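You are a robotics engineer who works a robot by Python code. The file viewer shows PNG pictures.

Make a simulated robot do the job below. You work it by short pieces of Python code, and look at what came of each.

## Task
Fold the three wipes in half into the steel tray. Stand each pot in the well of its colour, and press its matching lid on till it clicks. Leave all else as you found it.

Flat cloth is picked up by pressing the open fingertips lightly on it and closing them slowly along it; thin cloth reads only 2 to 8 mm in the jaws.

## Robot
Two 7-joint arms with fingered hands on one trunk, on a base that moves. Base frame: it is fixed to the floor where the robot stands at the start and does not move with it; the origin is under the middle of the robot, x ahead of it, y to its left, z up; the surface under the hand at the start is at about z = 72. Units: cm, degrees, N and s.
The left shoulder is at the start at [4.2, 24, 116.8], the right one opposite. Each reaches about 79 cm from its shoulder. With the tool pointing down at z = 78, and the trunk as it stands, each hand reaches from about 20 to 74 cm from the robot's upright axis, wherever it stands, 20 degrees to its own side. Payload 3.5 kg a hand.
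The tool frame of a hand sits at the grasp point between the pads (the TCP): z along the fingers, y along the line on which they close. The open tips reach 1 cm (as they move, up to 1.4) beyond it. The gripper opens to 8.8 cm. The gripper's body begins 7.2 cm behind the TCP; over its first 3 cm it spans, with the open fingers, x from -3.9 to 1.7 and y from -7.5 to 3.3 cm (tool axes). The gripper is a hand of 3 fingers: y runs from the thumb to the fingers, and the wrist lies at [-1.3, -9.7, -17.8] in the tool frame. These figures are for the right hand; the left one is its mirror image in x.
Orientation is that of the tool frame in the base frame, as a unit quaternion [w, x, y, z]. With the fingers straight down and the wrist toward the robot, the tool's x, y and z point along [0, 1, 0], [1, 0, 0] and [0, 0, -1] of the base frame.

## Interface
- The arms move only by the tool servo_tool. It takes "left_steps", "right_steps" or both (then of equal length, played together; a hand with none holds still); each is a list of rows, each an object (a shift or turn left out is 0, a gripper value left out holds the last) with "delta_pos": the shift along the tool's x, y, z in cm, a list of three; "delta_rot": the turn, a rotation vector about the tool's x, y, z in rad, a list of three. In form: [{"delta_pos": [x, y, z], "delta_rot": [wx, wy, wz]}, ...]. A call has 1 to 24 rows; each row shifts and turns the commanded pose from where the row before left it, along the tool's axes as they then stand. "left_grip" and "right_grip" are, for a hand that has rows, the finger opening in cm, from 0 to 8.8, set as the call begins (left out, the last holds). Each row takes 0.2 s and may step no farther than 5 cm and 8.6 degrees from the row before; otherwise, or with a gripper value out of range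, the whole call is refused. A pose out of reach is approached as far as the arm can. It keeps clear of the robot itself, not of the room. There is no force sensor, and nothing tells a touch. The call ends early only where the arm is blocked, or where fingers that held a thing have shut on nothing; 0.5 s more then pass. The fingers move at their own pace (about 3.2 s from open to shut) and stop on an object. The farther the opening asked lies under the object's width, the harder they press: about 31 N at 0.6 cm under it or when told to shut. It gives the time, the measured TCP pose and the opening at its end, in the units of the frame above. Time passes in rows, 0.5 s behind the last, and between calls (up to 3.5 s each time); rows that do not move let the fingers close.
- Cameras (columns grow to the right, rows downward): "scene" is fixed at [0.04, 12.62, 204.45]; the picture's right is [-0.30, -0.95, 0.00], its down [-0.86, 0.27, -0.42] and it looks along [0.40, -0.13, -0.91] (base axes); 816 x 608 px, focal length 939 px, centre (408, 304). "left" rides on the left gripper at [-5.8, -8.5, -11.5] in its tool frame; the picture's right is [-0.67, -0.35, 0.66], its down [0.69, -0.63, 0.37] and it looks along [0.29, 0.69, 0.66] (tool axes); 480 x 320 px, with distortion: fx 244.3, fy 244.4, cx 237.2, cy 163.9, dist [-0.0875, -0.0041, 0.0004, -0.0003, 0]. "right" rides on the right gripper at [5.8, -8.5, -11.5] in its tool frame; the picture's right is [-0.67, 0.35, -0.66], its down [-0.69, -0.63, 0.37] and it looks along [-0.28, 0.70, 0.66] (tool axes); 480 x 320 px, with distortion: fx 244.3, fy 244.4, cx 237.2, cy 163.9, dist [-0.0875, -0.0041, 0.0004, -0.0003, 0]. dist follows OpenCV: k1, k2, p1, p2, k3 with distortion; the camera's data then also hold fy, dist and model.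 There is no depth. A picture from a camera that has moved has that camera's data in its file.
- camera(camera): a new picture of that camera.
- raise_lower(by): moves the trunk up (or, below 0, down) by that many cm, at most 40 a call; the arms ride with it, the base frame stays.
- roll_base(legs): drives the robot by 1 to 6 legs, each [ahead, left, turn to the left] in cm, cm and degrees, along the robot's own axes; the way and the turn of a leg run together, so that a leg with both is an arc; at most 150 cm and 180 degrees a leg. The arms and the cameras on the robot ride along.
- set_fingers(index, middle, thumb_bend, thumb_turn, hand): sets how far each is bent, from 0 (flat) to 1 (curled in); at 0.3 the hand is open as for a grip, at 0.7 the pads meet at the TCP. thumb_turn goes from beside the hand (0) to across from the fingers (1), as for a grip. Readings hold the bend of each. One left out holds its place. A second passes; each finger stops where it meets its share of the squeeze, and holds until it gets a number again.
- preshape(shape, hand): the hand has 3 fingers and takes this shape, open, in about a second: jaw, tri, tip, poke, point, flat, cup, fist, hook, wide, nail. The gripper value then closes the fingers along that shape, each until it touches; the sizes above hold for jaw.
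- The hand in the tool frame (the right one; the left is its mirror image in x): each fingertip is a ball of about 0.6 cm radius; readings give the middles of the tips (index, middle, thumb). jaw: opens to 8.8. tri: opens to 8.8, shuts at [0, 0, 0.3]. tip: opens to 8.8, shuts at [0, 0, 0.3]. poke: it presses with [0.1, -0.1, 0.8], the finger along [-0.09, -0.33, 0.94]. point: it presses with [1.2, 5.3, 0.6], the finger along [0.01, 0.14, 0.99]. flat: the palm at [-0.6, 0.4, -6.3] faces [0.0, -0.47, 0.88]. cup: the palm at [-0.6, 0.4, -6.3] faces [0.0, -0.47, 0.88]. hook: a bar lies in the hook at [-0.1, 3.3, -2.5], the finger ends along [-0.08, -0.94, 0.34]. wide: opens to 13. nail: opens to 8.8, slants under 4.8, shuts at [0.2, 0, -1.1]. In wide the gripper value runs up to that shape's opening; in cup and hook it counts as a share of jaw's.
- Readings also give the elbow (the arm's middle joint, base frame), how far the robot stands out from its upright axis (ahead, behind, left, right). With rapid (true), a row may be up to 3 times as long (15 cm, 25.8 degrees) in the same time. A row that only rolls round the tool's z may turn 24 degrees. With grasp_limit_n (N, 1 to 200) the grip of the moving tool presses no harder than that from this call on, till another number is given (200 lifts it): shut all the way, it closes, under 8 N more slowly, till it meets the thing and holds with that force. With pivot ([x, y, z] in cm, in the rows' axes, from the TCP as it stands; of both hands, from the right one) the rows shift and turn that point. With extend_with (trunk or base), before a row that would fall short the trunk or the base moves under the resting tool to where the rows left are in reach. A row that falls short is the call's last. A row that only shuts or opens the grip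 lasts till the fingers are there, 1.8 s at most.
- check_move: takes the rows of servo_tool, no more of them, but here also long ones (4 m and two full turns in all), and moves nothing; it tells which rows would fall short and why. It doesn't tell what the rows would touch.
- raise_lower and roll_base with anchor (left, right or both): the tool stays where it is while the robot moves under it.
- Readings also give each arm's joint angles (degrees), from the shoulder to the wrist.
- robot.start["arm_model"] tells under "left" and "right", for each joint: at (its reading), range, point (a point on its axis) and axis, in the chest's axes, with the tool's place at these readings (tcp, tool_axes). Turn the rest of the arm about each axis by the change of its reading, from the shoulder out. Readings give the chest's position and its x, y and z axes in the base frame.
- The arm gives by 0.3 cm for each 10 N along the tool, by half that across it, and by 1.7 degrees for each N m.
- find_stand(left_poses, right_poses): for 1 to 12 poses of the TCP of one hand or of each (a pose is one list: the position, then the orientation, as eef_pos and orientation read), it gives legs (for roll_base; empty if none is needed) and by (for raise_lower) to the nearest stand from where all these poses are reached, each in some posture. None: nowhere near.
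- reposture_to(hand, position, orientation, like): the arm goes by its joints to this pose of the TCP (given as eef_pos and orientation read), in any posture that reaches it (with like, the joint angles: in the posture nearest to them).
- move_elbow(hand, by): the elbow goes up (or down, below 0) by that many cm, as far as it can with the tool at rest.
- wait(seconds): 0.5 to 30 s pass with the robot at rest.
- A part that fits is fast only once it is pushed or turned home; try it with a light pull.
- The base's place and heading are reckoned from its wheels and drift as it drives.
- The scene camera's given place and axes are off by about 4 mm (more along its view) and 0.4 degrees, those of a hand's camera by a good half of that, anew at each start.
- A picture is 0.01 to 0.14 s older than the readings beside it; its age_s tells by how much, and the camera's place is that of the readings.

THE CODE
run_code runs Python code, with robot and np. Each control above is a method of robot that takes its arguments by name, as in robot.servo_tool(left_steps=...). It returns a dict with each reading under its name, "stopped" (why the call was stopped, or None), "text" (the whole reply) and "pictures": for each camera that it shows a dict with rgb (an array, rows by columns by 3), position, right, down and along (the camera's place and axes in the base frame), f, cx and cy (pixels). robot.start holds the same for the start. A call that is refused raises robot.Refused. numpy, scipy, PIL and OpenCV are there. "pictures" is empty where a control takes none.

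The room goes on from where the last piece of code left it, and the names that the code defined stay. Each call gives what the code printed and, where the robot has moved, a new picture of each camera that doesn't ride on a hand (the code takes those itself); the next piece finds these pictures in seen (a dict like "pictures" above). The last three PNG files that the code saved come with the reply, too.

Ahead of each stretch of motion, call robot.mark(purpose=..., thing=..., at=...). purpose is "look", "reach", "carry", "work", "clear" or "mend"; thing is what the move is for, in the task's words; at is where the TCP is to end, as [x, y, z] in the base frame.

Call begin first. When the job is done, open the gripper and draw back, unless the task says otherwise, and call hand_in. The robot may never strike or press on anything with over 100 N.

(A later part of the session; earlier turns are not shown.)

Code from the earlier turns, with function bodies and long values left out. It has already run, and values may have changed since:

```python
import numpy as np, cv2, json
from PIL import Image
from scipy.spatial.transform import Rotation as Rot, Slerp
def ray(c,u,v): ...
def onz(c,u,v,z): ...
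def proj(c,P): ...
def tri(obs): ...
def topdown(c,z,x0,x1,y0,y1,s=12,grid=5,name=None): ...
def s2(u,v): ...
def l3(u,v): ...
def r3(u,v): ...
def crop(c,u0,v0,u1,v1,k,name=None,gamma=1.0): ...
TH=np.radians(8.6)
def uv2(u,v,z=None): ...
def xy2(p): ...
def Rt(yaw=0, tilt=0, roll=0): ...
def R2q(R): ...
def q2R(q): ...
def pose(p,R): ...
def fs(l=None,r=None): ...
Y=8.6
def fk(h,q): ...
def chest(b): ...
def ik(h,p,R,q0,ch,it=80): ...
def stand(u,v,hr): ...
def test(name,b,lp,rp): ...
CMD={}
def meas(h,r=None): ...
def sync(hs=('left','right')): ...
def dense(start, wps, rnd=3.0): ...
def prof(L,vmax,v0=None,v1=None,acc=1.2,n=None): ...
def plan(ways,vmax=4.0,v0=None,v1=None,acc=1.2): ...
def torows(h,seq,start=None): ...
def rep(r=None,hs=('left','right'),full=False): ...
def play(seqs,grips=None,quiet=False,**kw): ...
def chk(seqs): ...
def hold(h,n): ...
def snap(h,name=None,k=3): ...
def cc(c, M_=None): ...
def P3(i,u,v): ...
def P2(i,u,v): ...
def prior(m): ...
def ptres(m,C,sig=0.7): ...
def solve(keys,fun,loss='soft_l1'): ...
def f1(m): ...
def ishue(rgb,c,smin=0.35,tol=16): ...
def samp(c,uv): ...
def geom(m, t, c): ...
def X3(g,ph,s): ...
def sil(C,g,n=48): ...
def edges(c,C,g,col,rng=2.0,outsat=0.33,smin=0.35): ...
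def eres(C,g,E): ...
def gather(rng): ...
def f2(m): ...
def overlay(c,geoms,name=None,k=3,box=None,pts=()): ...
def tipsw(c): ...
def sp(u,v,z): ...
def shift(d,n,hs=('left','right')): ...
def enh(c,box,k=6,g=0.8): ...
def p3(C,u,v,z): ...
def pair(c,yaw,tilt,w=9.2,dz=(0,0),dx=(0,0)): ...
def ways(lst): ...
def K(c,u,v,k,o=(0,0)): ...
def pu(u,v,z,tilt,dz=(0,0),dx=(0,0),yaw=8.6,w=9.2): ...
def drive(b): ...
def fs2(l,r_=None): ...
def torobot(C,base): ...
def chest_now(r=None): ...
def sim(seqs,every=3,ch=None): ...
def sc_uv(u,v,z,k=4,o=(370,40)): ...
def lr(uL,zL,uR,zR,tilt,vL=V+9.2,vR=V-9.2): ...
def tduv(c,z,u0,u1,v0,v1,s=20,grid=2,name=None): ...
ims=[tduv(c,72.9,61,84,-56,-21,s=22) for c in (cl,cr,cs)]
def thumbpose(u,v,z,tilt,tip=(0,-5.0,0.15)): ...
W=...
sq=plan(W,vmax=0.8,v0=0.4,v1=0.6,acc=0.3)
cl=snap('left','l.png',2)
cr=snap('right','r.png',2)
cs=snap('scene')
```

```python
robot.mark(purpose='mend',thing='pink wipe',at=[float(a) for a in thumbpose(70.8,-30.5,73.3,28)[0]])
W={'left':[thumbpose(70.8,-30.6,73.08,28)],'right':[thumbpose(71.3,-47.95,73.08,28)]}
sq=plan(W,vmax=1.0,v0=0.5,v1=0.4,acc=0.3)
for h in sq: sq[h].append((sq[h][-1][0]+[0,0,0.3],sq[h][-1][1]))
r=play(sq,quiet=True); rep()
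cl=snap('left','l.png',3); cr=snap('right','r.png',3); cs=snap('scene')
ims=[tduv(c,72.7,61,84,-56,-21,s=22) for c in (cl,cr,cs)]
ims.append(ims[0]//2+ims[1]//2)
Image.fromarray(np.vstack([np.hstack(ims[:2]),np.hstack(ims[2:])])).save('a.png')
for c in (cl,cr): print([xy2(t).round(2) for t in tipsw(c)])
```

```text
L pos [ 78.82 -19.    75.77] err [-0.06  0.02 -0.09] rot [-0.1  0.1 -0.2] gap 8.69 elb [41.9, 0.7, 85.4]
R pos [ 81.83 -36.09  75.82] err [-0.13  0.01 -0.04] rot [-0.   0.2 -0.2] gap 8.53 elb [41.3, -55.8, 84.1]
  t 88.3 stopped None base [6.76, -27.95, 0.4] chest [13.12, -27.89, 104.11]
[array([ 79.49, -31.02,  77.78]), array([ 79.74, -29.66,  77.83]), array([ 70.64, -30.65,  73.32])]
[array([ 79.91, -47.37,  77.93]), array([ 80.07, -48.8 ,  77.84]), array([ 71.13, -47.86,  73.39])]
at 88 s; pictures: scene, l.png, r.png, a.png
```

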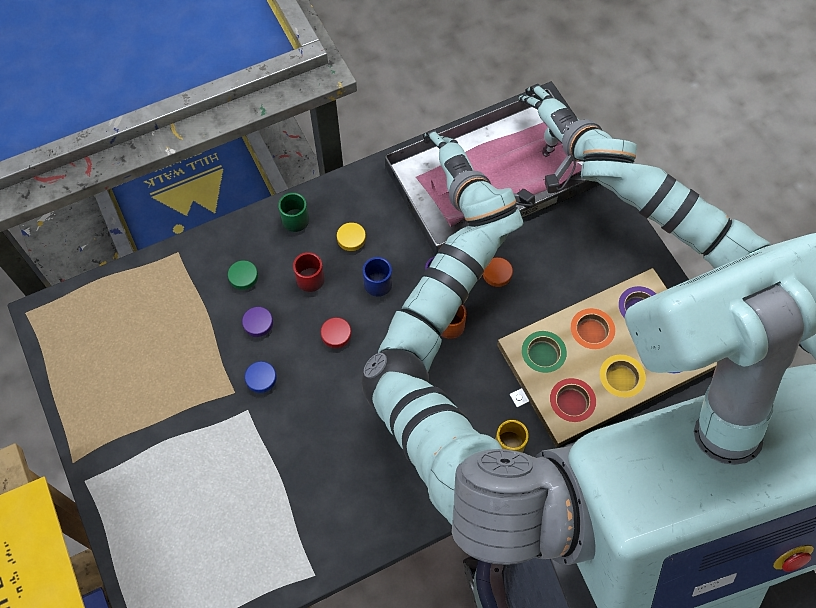

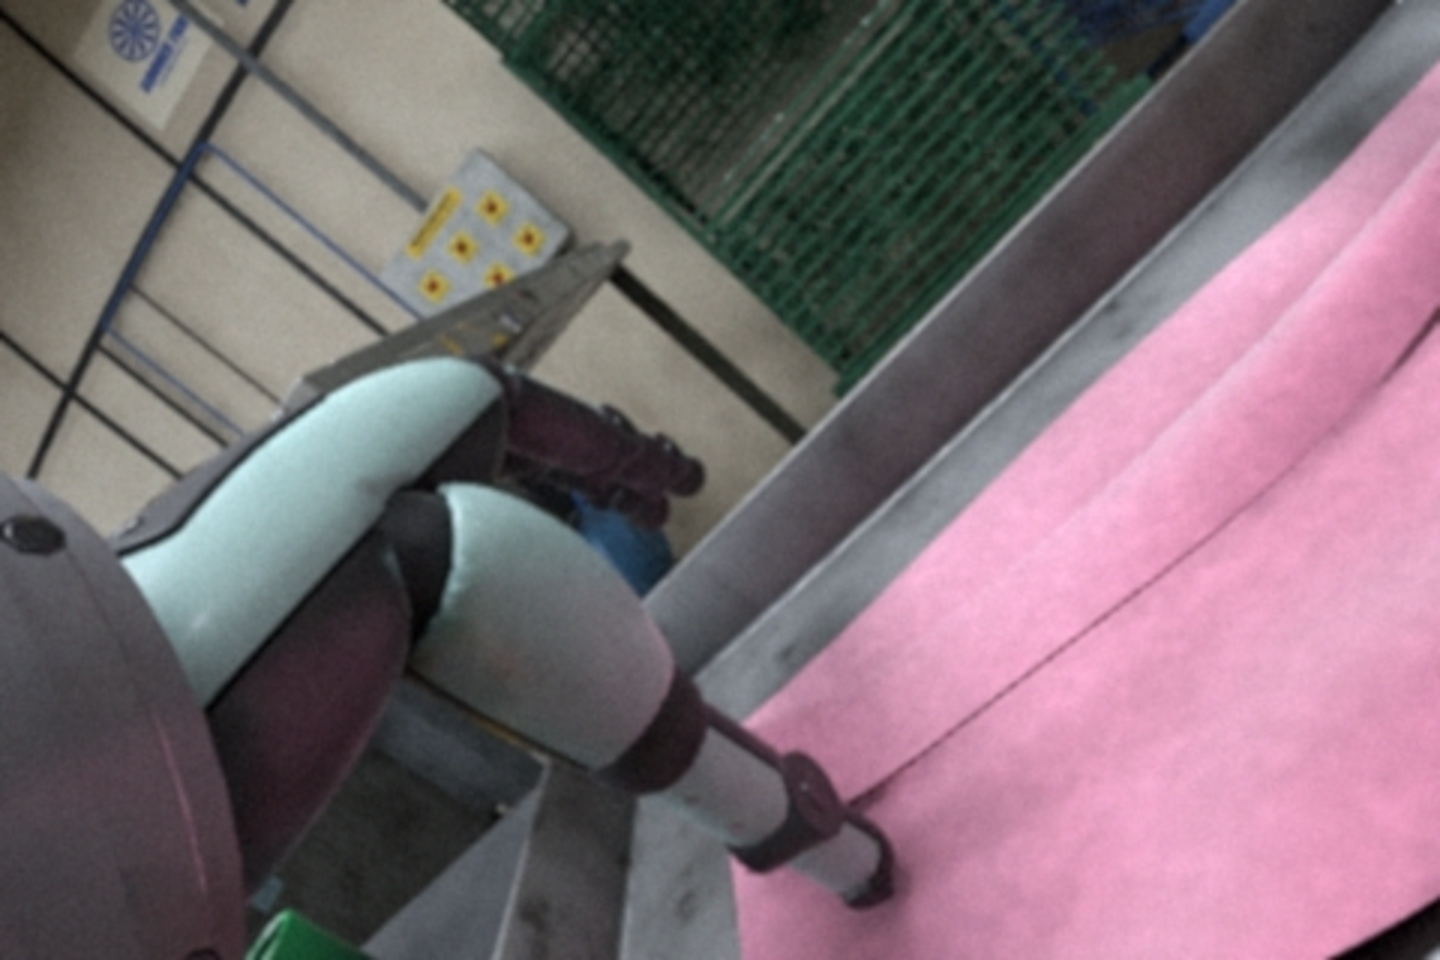

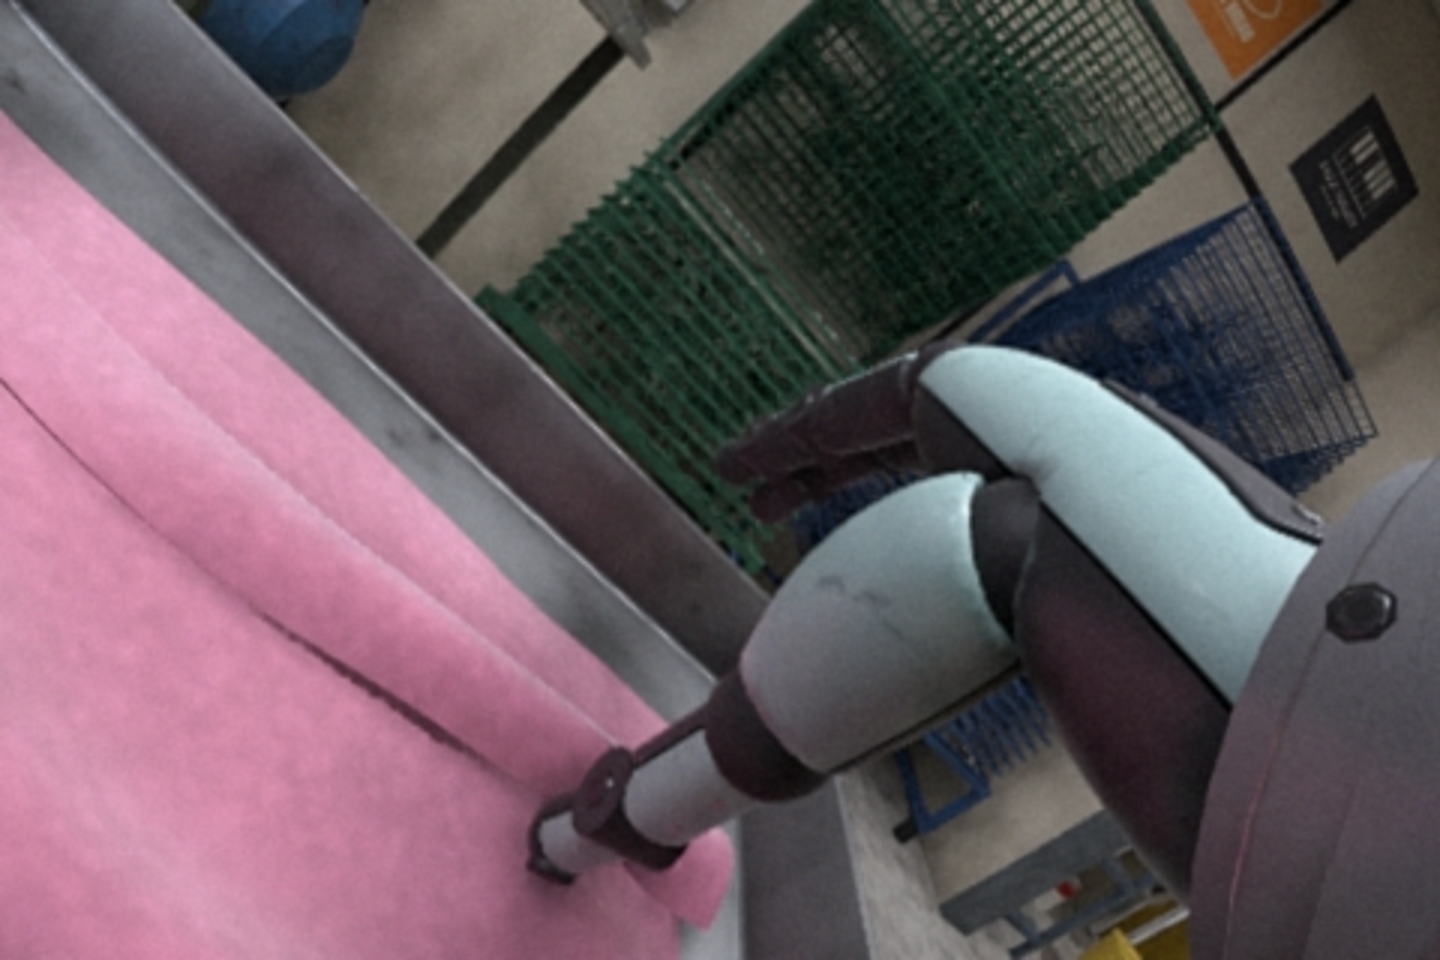

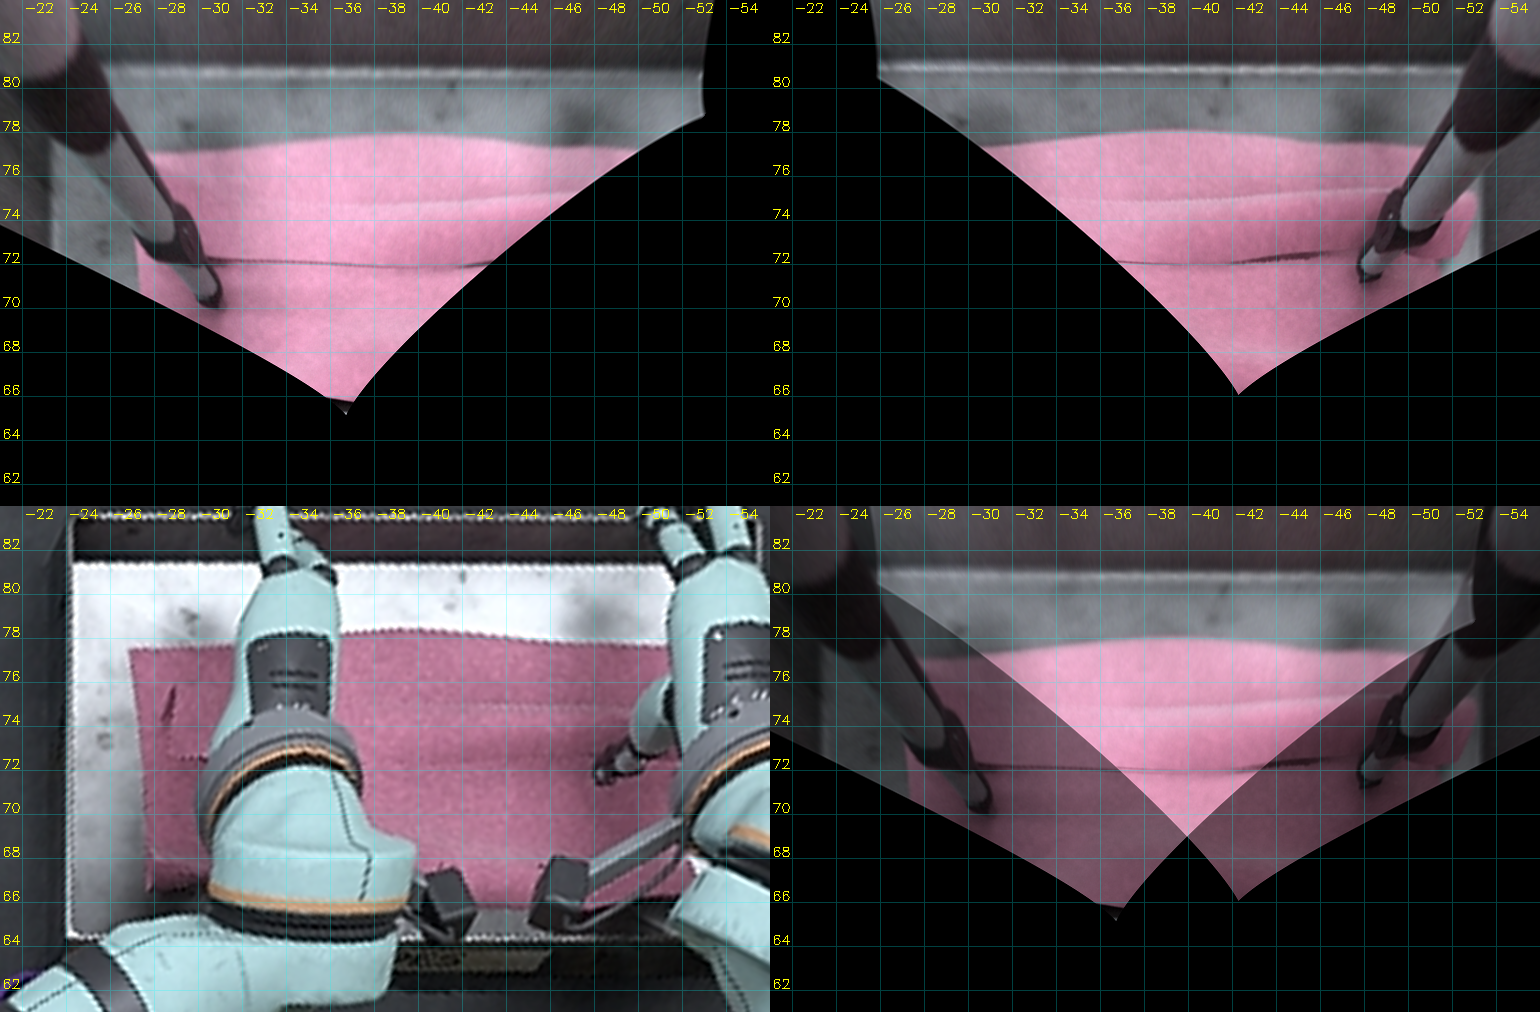

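```python
robot.mark(purpose='work',thing='pink wipe',at=[float(a) for a in thumbpose(78,-30.5,73.3,28)[0]])
W={'left':[thumbpose(71.4,-30.5,73.27,28)+(0.3,),thumbpose(74.2,-30.5,73.27,28)],
   'right':[thumbpose(71.8,-46.8,73.25,28)+(0.3,),thumbpose(74.6,-46.8,73.25,28)]}
sq=plan(W,vmax=0.7,v0=0.5,v1=0.5,acc=0.3); print(len(sq['left']))
r=play(sq,quiet=True); rep()
def look4(z=72.7):
    global cl,cr,cs
    cl=snap('left','l.png',2); cr=snap('right','r.png',2); cs=snap('scene')
    ims=[tduv(c,z,61,84,-56,-21,s=22) for c in (cl,cr,cs)]; ims.append(ims[0]//2+ims[1]//2)
    Image.fromarray(np.vstack([np.hstack(ims[:2]),np.hstack(ims[2:])])).save('a.png')
    for c in (cl,cr): print([xy2(t).round(2) for t in tipsw(c)])
look4()
```

```text
7
L pos [ 82.16 -18.39  75.71] err [-0.06  0.02 -0.04] rot [-0.1  0.1 -0.2] gap 8.69 elb [43.4, -0.5, 87.1]
R pos [ 85.   -34.4   75.62] err [-0.05  0.07 -0.11] rot [-0.   0.2 -0.2] gap 8.14 elb [43.4, -52.9, 86.4]
  t 90.0 stopped None base [6.76, -27.95, 0.4] chest [13.15, -27.87, 104.11]
[array([ 82.88, -30.92,  77.72]), array([ 83.13, -29.56,  77.77]), array([ 74.14, -30.53,  73.29])]
[array([ 83.29, -46.18,  77.73]), array([ 83.46, -47.61,  77.64]), array([ 74.52, -46.66,  73.19])]
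at 92 s; pictures: scene, l.png, r.png, a.png
```

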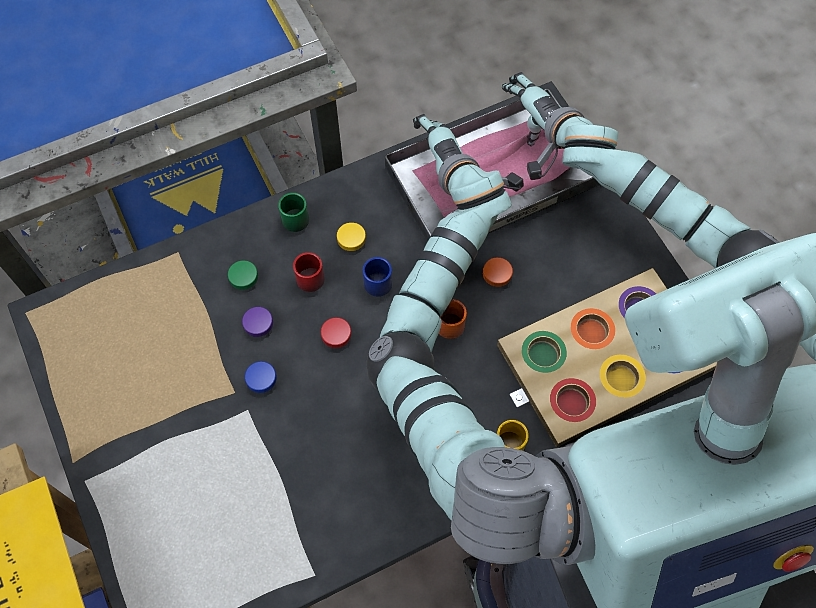

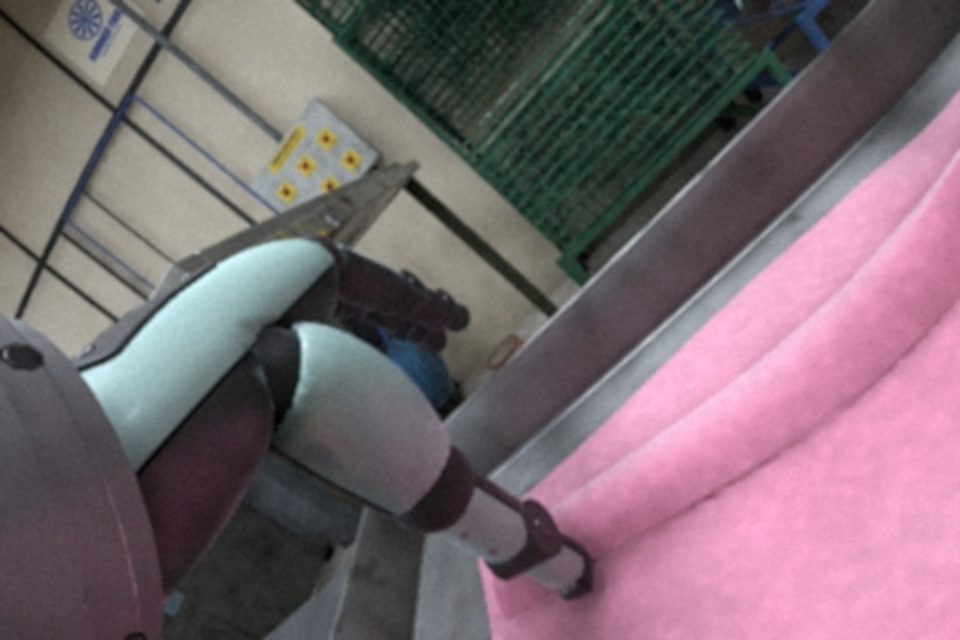

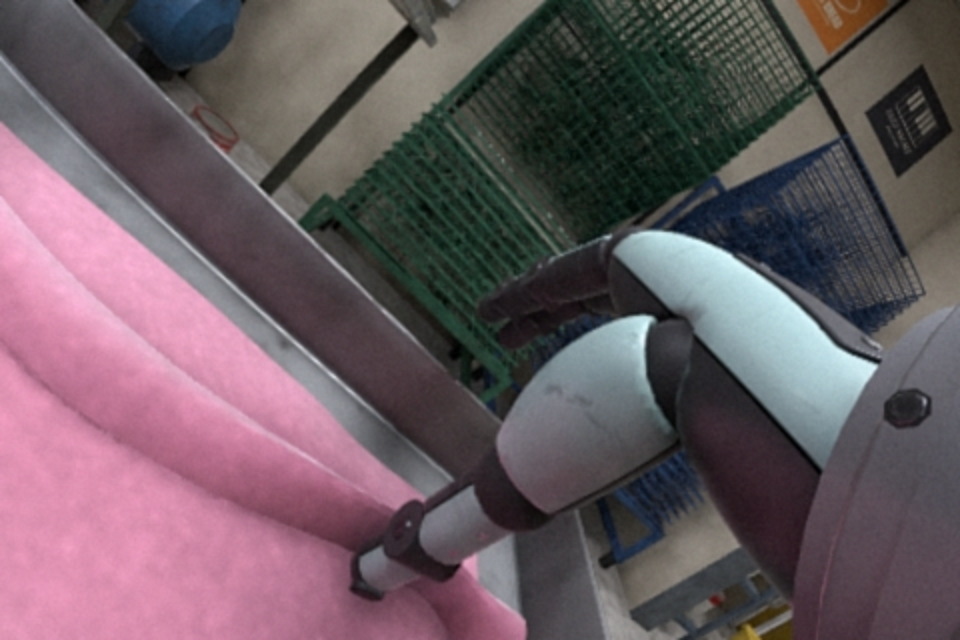

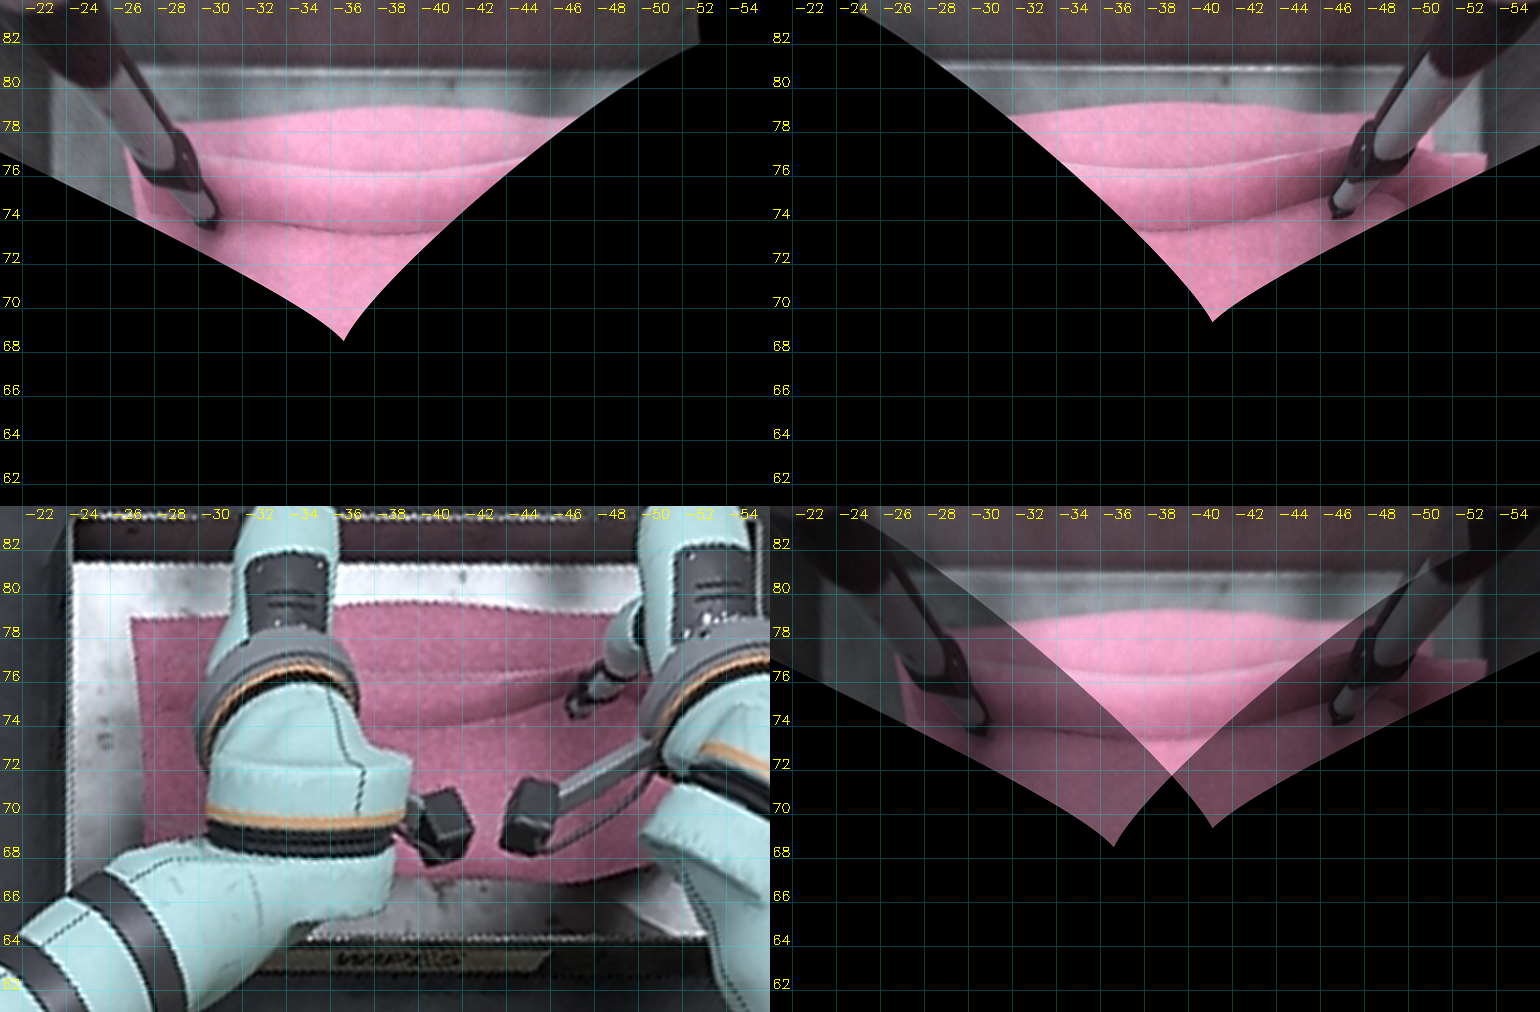

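```python
W={'left':[thumbpose(77.6,-30.5,73.27,28)],'right':[thumbpose(77.8,-46.8,73.27,28)]}
sq=plan(W,vmax=0.7,v0=0.5,v1=0.5,acc=0.3); print(len(sq['left']))
r=play(sq,quiet=True); rep(); look4()
```

```text
6
L pos [ 85.52 -17.9   75.7 ] err [-0.06  0.   -0.05] rot [-0.1  0.1 -0.2] gap 8.69 elb [45.0, -2.3, 89.5]
R pos [ 88.18 -33.96  75.63] err [-0.04  0.03 -0.12] rot [-0.   0.2 -0.2] gap 8.14 elb [45.4, -50.1, 89.7]
  t 96.1 stopped None base [6.76, -27.95, 0.4] chest [13.13, -27.87, 104.15]
[array([ 86.28, -30.94,  77.71]), array([ 86.53, -29.58,  77.76]), array([ 77.54, -30.55,  73.28])]
[array([ 86.5 , -46.22,  77.74]), array([ 86.67, -47.65,  77.65]), array([ 77.73, -46.7 ,  73.2 ])]
at 97 s; pictures: scene, l.png, r.png, a.png
```

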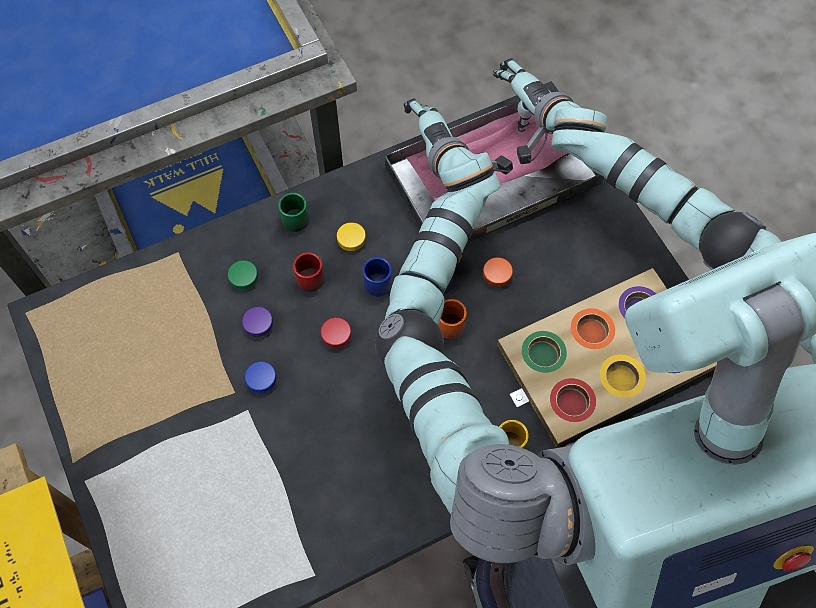

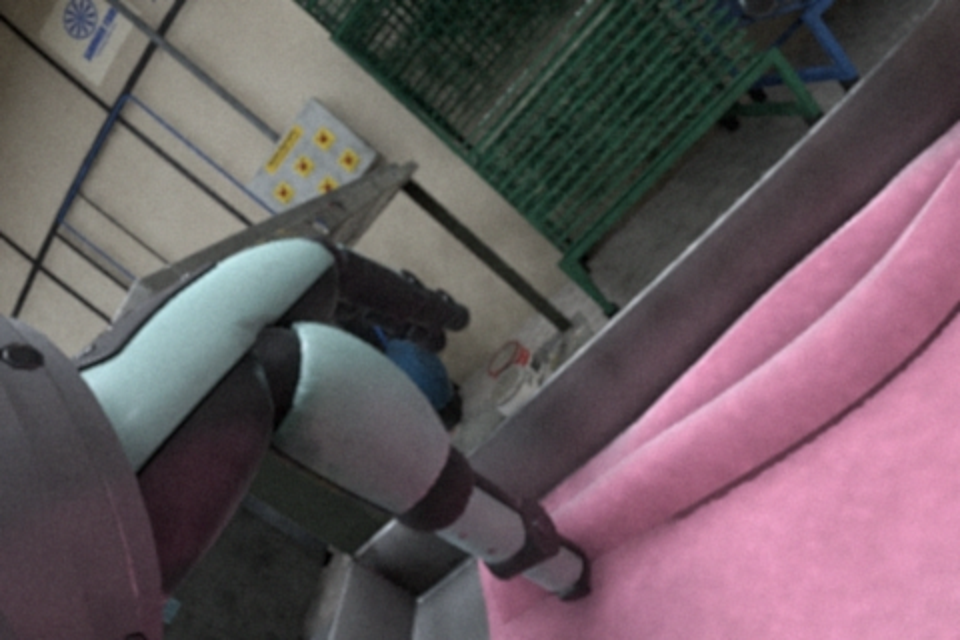

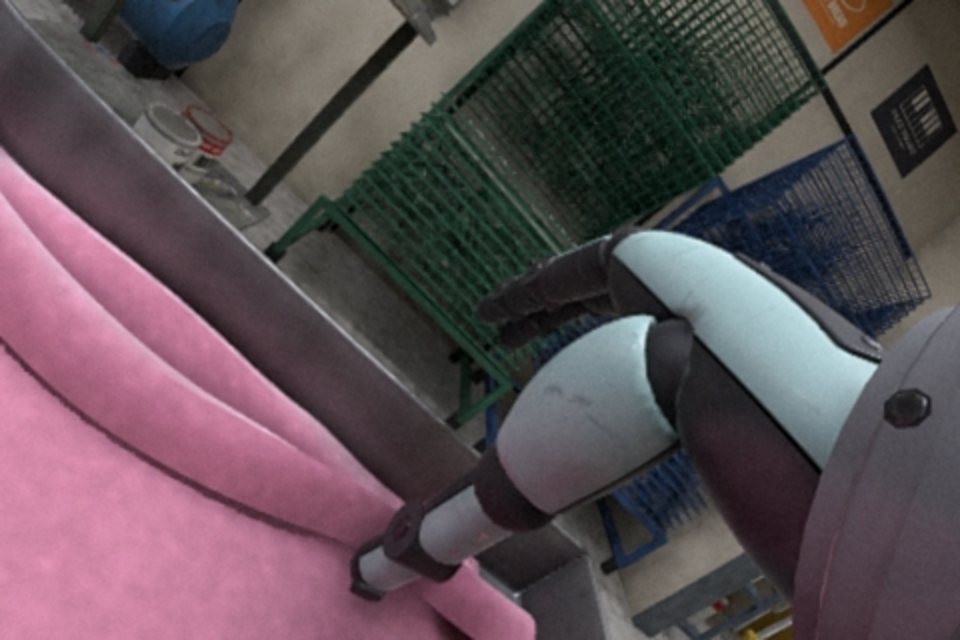

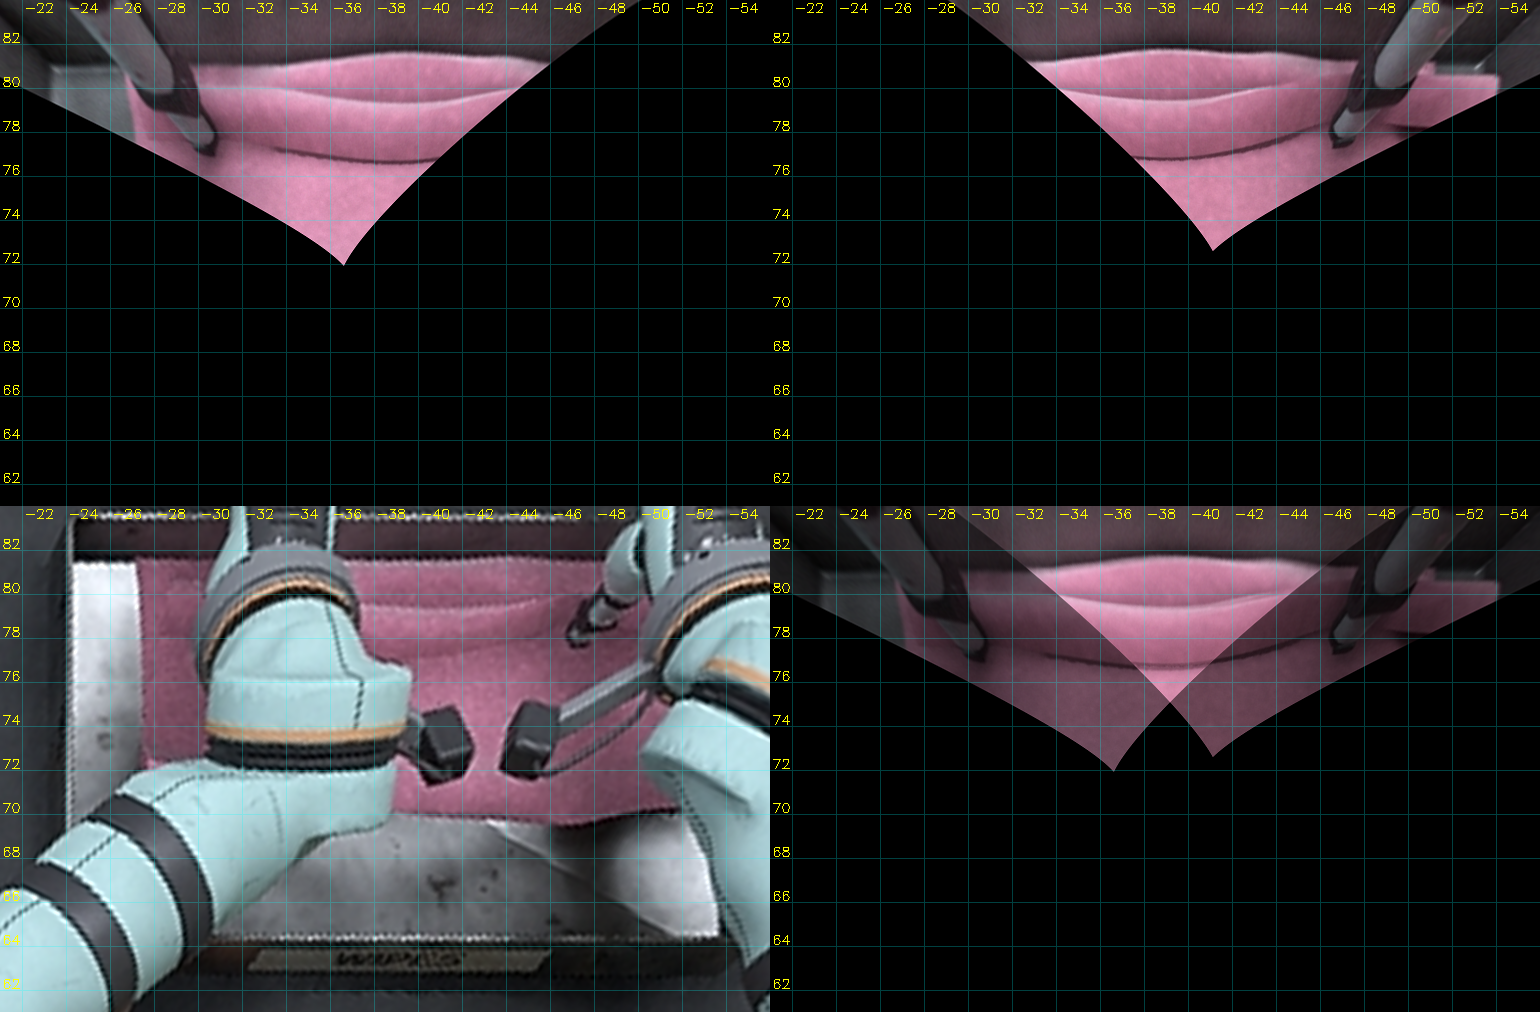

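```python
robot.mark(purpose='mend',thing='pink wipe',at=[float(a) for a in uv2(70.6,-29.8,73.6)])
def tp(u,v,z,tilt): return (uv2(u,v,z),Rt(Y,tilt))
W={'left':[(CMD['left'][0]+[-0.8,0,2.6],Rt(Y,27)),tp(73,-29.8,78.6,20),tp(70.6,-29.8,76.6,18)],
   'right':[(CMD['right'][0]+[-0.8,0,2.6],Rt(Y,27)),tp(73,-48.2,78.6,20),tp(70.6,-48.2,76.6,18)]}
sq=plan(W,vmax=2.2,v0=1.0,v1=0.6,acc=0.7); print(len(sq['left'])); sim(sq,0)
```

```text
9
left max err 0.01 lowest elbow(uv) [41.1 -4.7 84.5] q end [ 60.  24. -39.  89.  26. -93.  88.]
right max err 0.00 lowest elbow(uv) [ 31.4 -62.6  83.2] q end [ 56.  22. -26.  85.  29. -73.  55.]
at 97 s; pictures: none, as the robot has not moved
```

```python
r=play(sq,{'left':4.6,'right':4.6},quiet=True); rep(); look4(72.4)
Image.fromarray(cl['rgb']).resize((1440,960),Image.BICUBIC).save('l.png'); Image.fromarray(cr['rgb']).resize((1440,960),Image.BICUBIC).save('r.png')
```

```text
L pos [ 74.11 -18.91  76.62] err [-0.15 -0.    0.02] rot [ 0.2  0.2 -0. ] gap 4.55 elb [41.0, 1.6, 84.4]
R pos [ 76.94 -37.12  76.58] err [-0.07 -0.02 -0.02] rot [ 0.1 -0.3 -0. ] gap 4.55 elb [40.2, -57.6, 83.3]
  t 99.1 stopped None base [6.76, -27.95, 0.4] chest [13.1, -27.89, 104.11]
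[array([ 73.3 , -30.22,  77.12]), array([ 73.27, -28.91,  77.22]), array([ 67.79, -29.71,  75.53])]
[array([ 73.34, -47.65,  77.18]), array([ 73.38, -49.11,  77.21]), array([ 67.7 , -48.26,  75.41])]
at 99 s; pictures: scene, a.png, l.png, r.png
```

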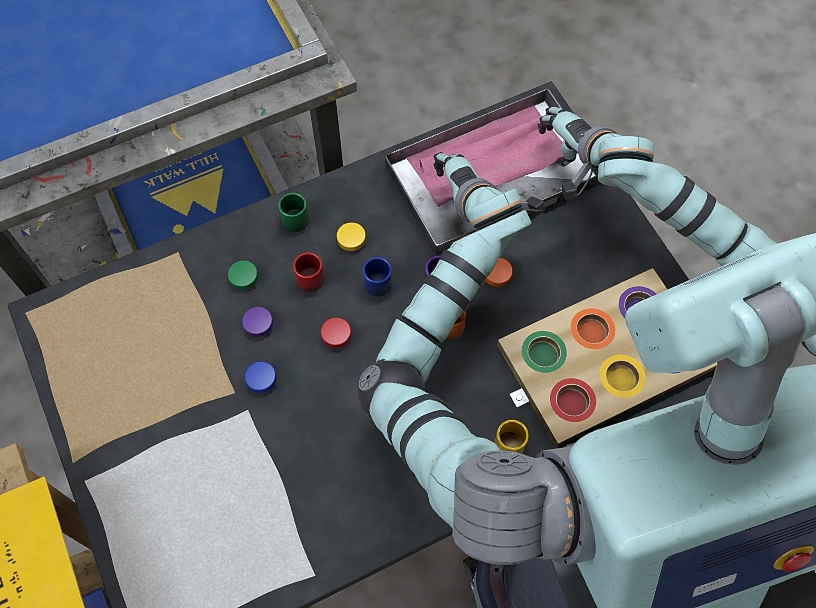

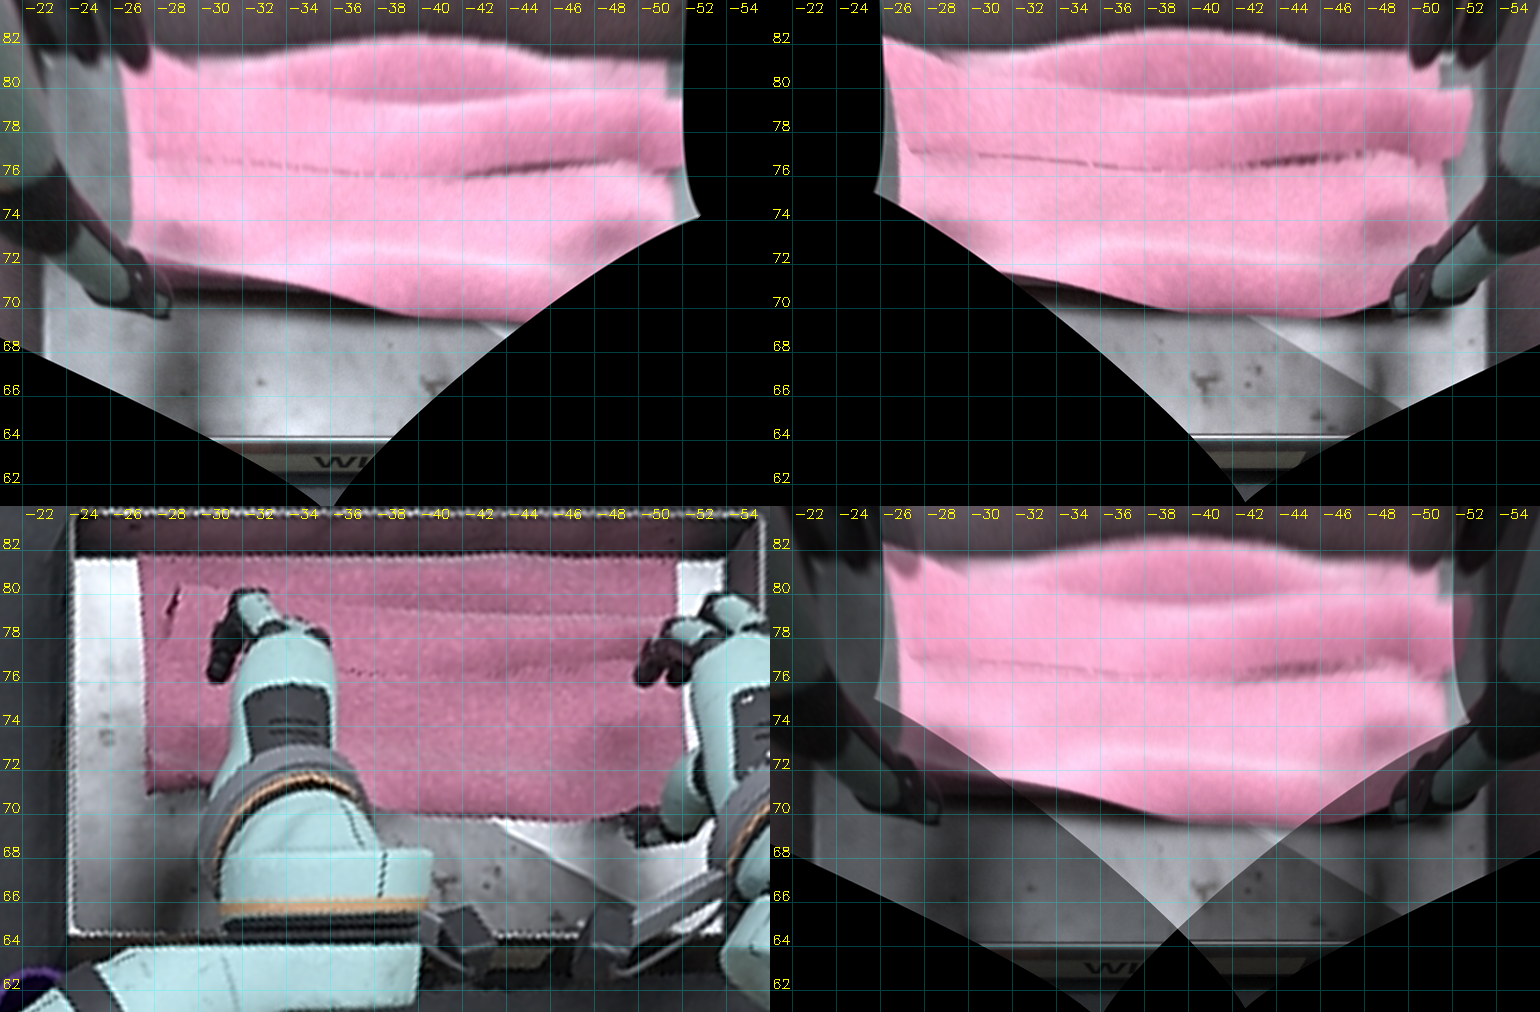

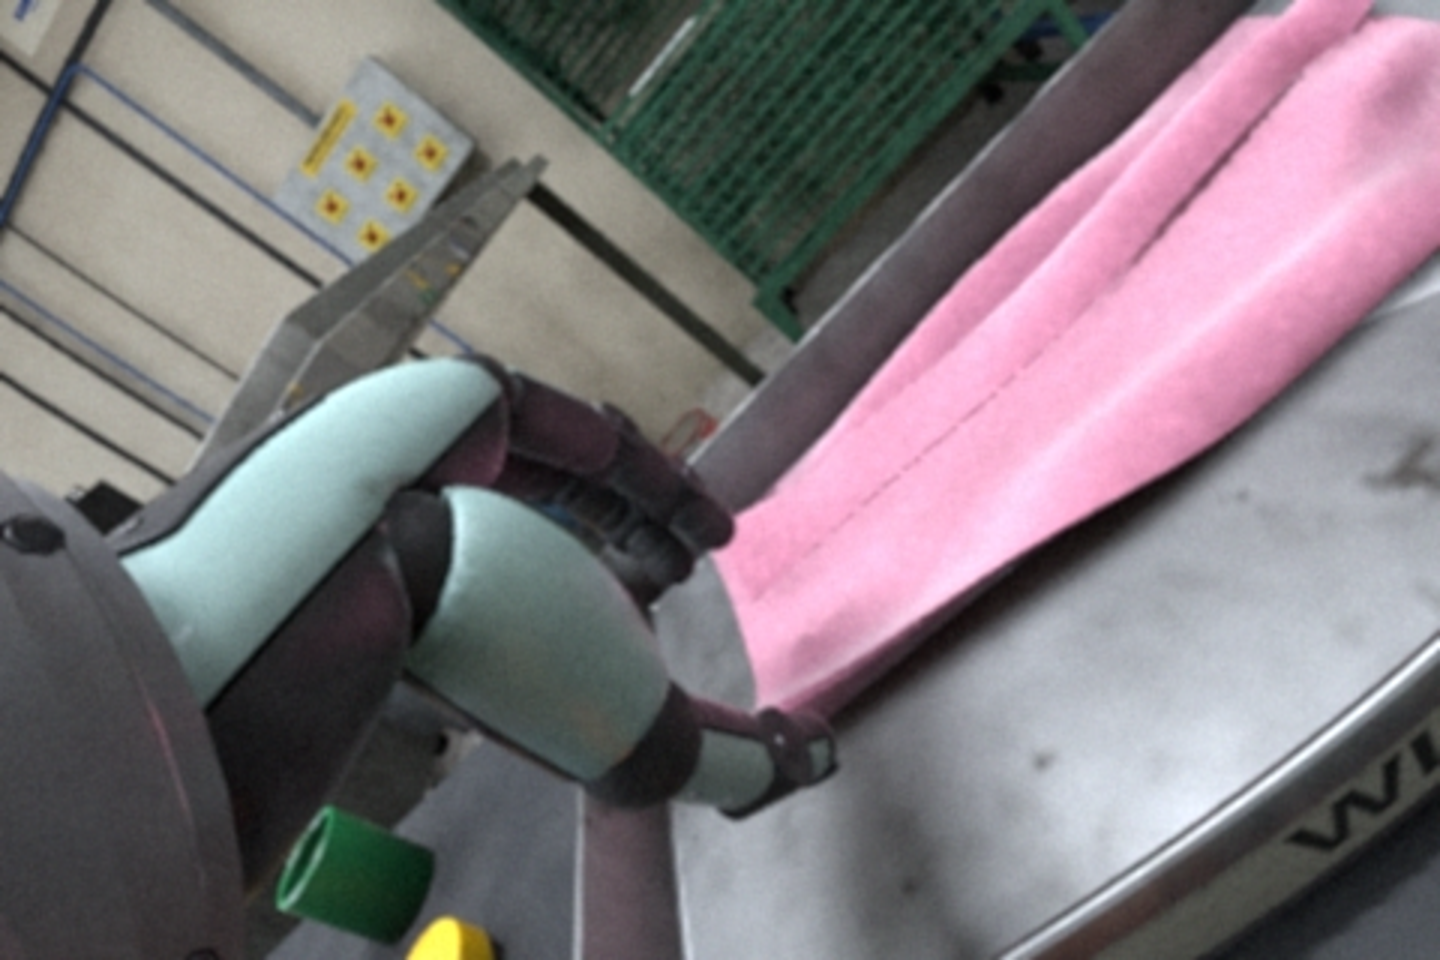

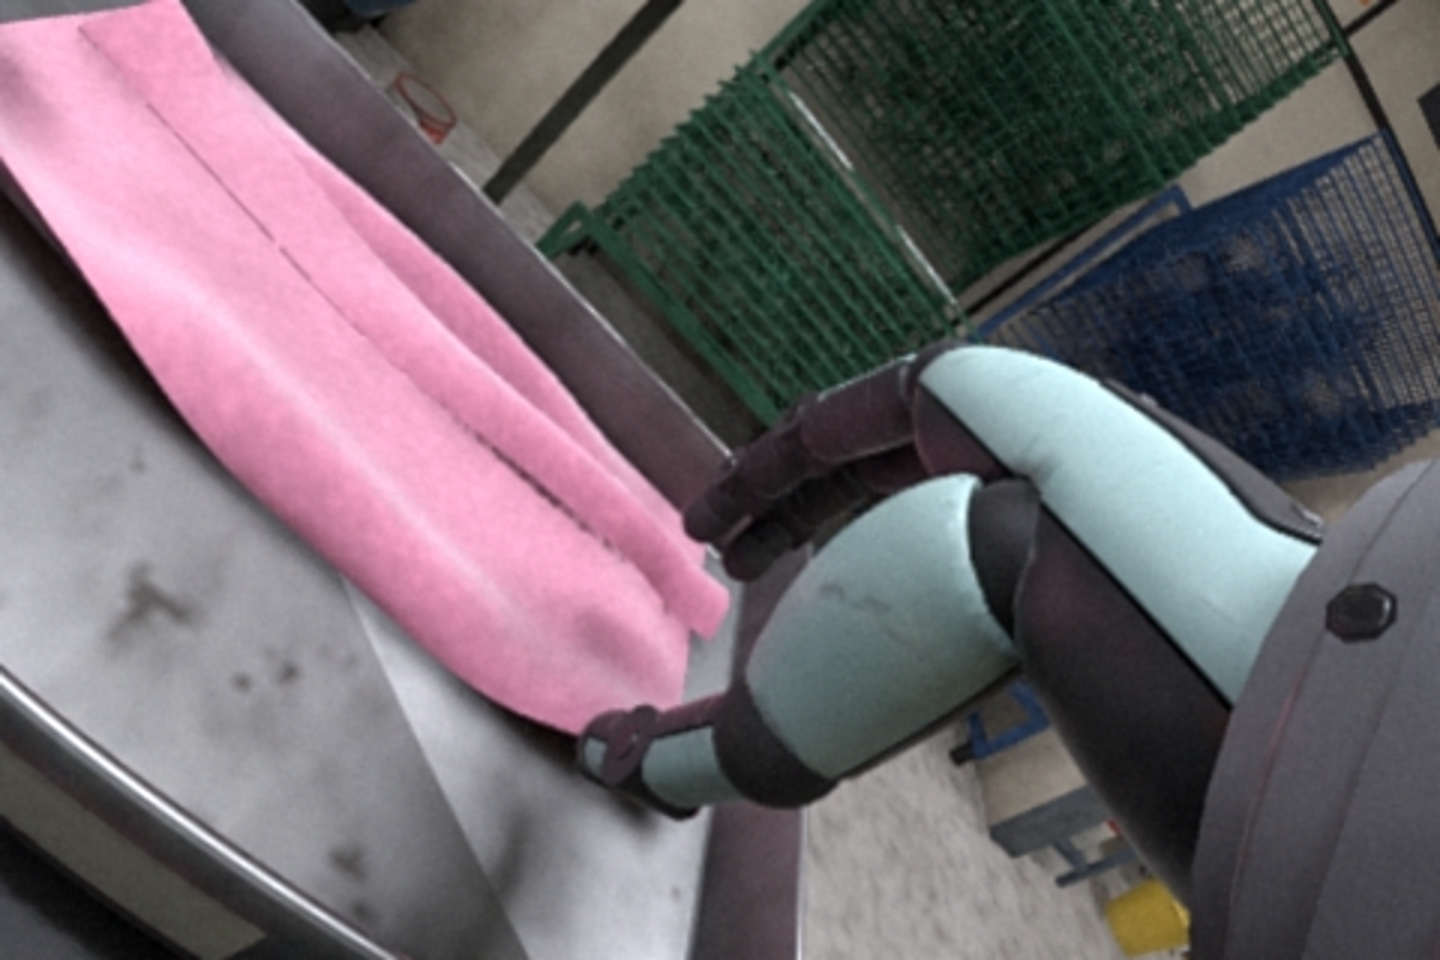

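```python
tipn=(0,-2.95,0.25)
W={'left':[thumbpose(68.0,-29.7,72.9,18,tipn)+(0.8,),thumbpose(70.9,-29.7,72.87,18,tipn)],
   'right':[thumbpose(67.8,-49.3,72.9,18,tipn)+(0.8,),thumbpose(70.3,-49.3,72.87,18,tipn)]}
sq=plan(W,vmax=1.0,v0=0.8,v1=0.4,acc=0.3); print(len(sq['left'])); sim(sq,0)
r=play(sq,quiet=True); rep(); look4(72.4)
Image.fromarray(cl['rgb']).resize((1440,960),Image.BICUBIC).save('l.png'); Image.fromarray(cr['rgb']).resize((1440,960),Image.BICUBIC).save('r.png')
```

```text
7
left max err 0.01 lowest elbow(uv) [40.7 -4.6 84.1] q end [ 63.  24. -41.  79.  23. -83.  87.]
right max err 0.01 lowest elbow(uv) [ 30.9 -63.4  82.9] q end [ 59.  23. -29.  75.  28. -63.  52.]
L pos [ 76.97 -18.39  74.39] err [-0.27 -0.03  0.37] rot [-0.1  0.3 -0.2] gap 4.86 elb [42.1, 1.1, 85.7]
R pos [ 79.29 -37.82  74.37] err [-0.29  0.01  0.35] rot [0.2 0.3 0.1] gap 4.73 elb [41.2, -57.0, 84.3]
  t 100.9 stopped None base [6.76, -27.95, 0.4] chest [12.73, -27.89, 104.17]
[array([ 76.21, -30.14,  74.88]), array([ 76.18, -28.83,  74.98]), array([ 70.57, -29.7 ,  73.18])]
[array([ 75.56, -48.69,  74.95]), array([ 75.61, -50.15,  74.97]), array([ 70.05, -49.27,  73.23])]
at 101 s; pictures: scene, a.png, l.png, r.png
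```

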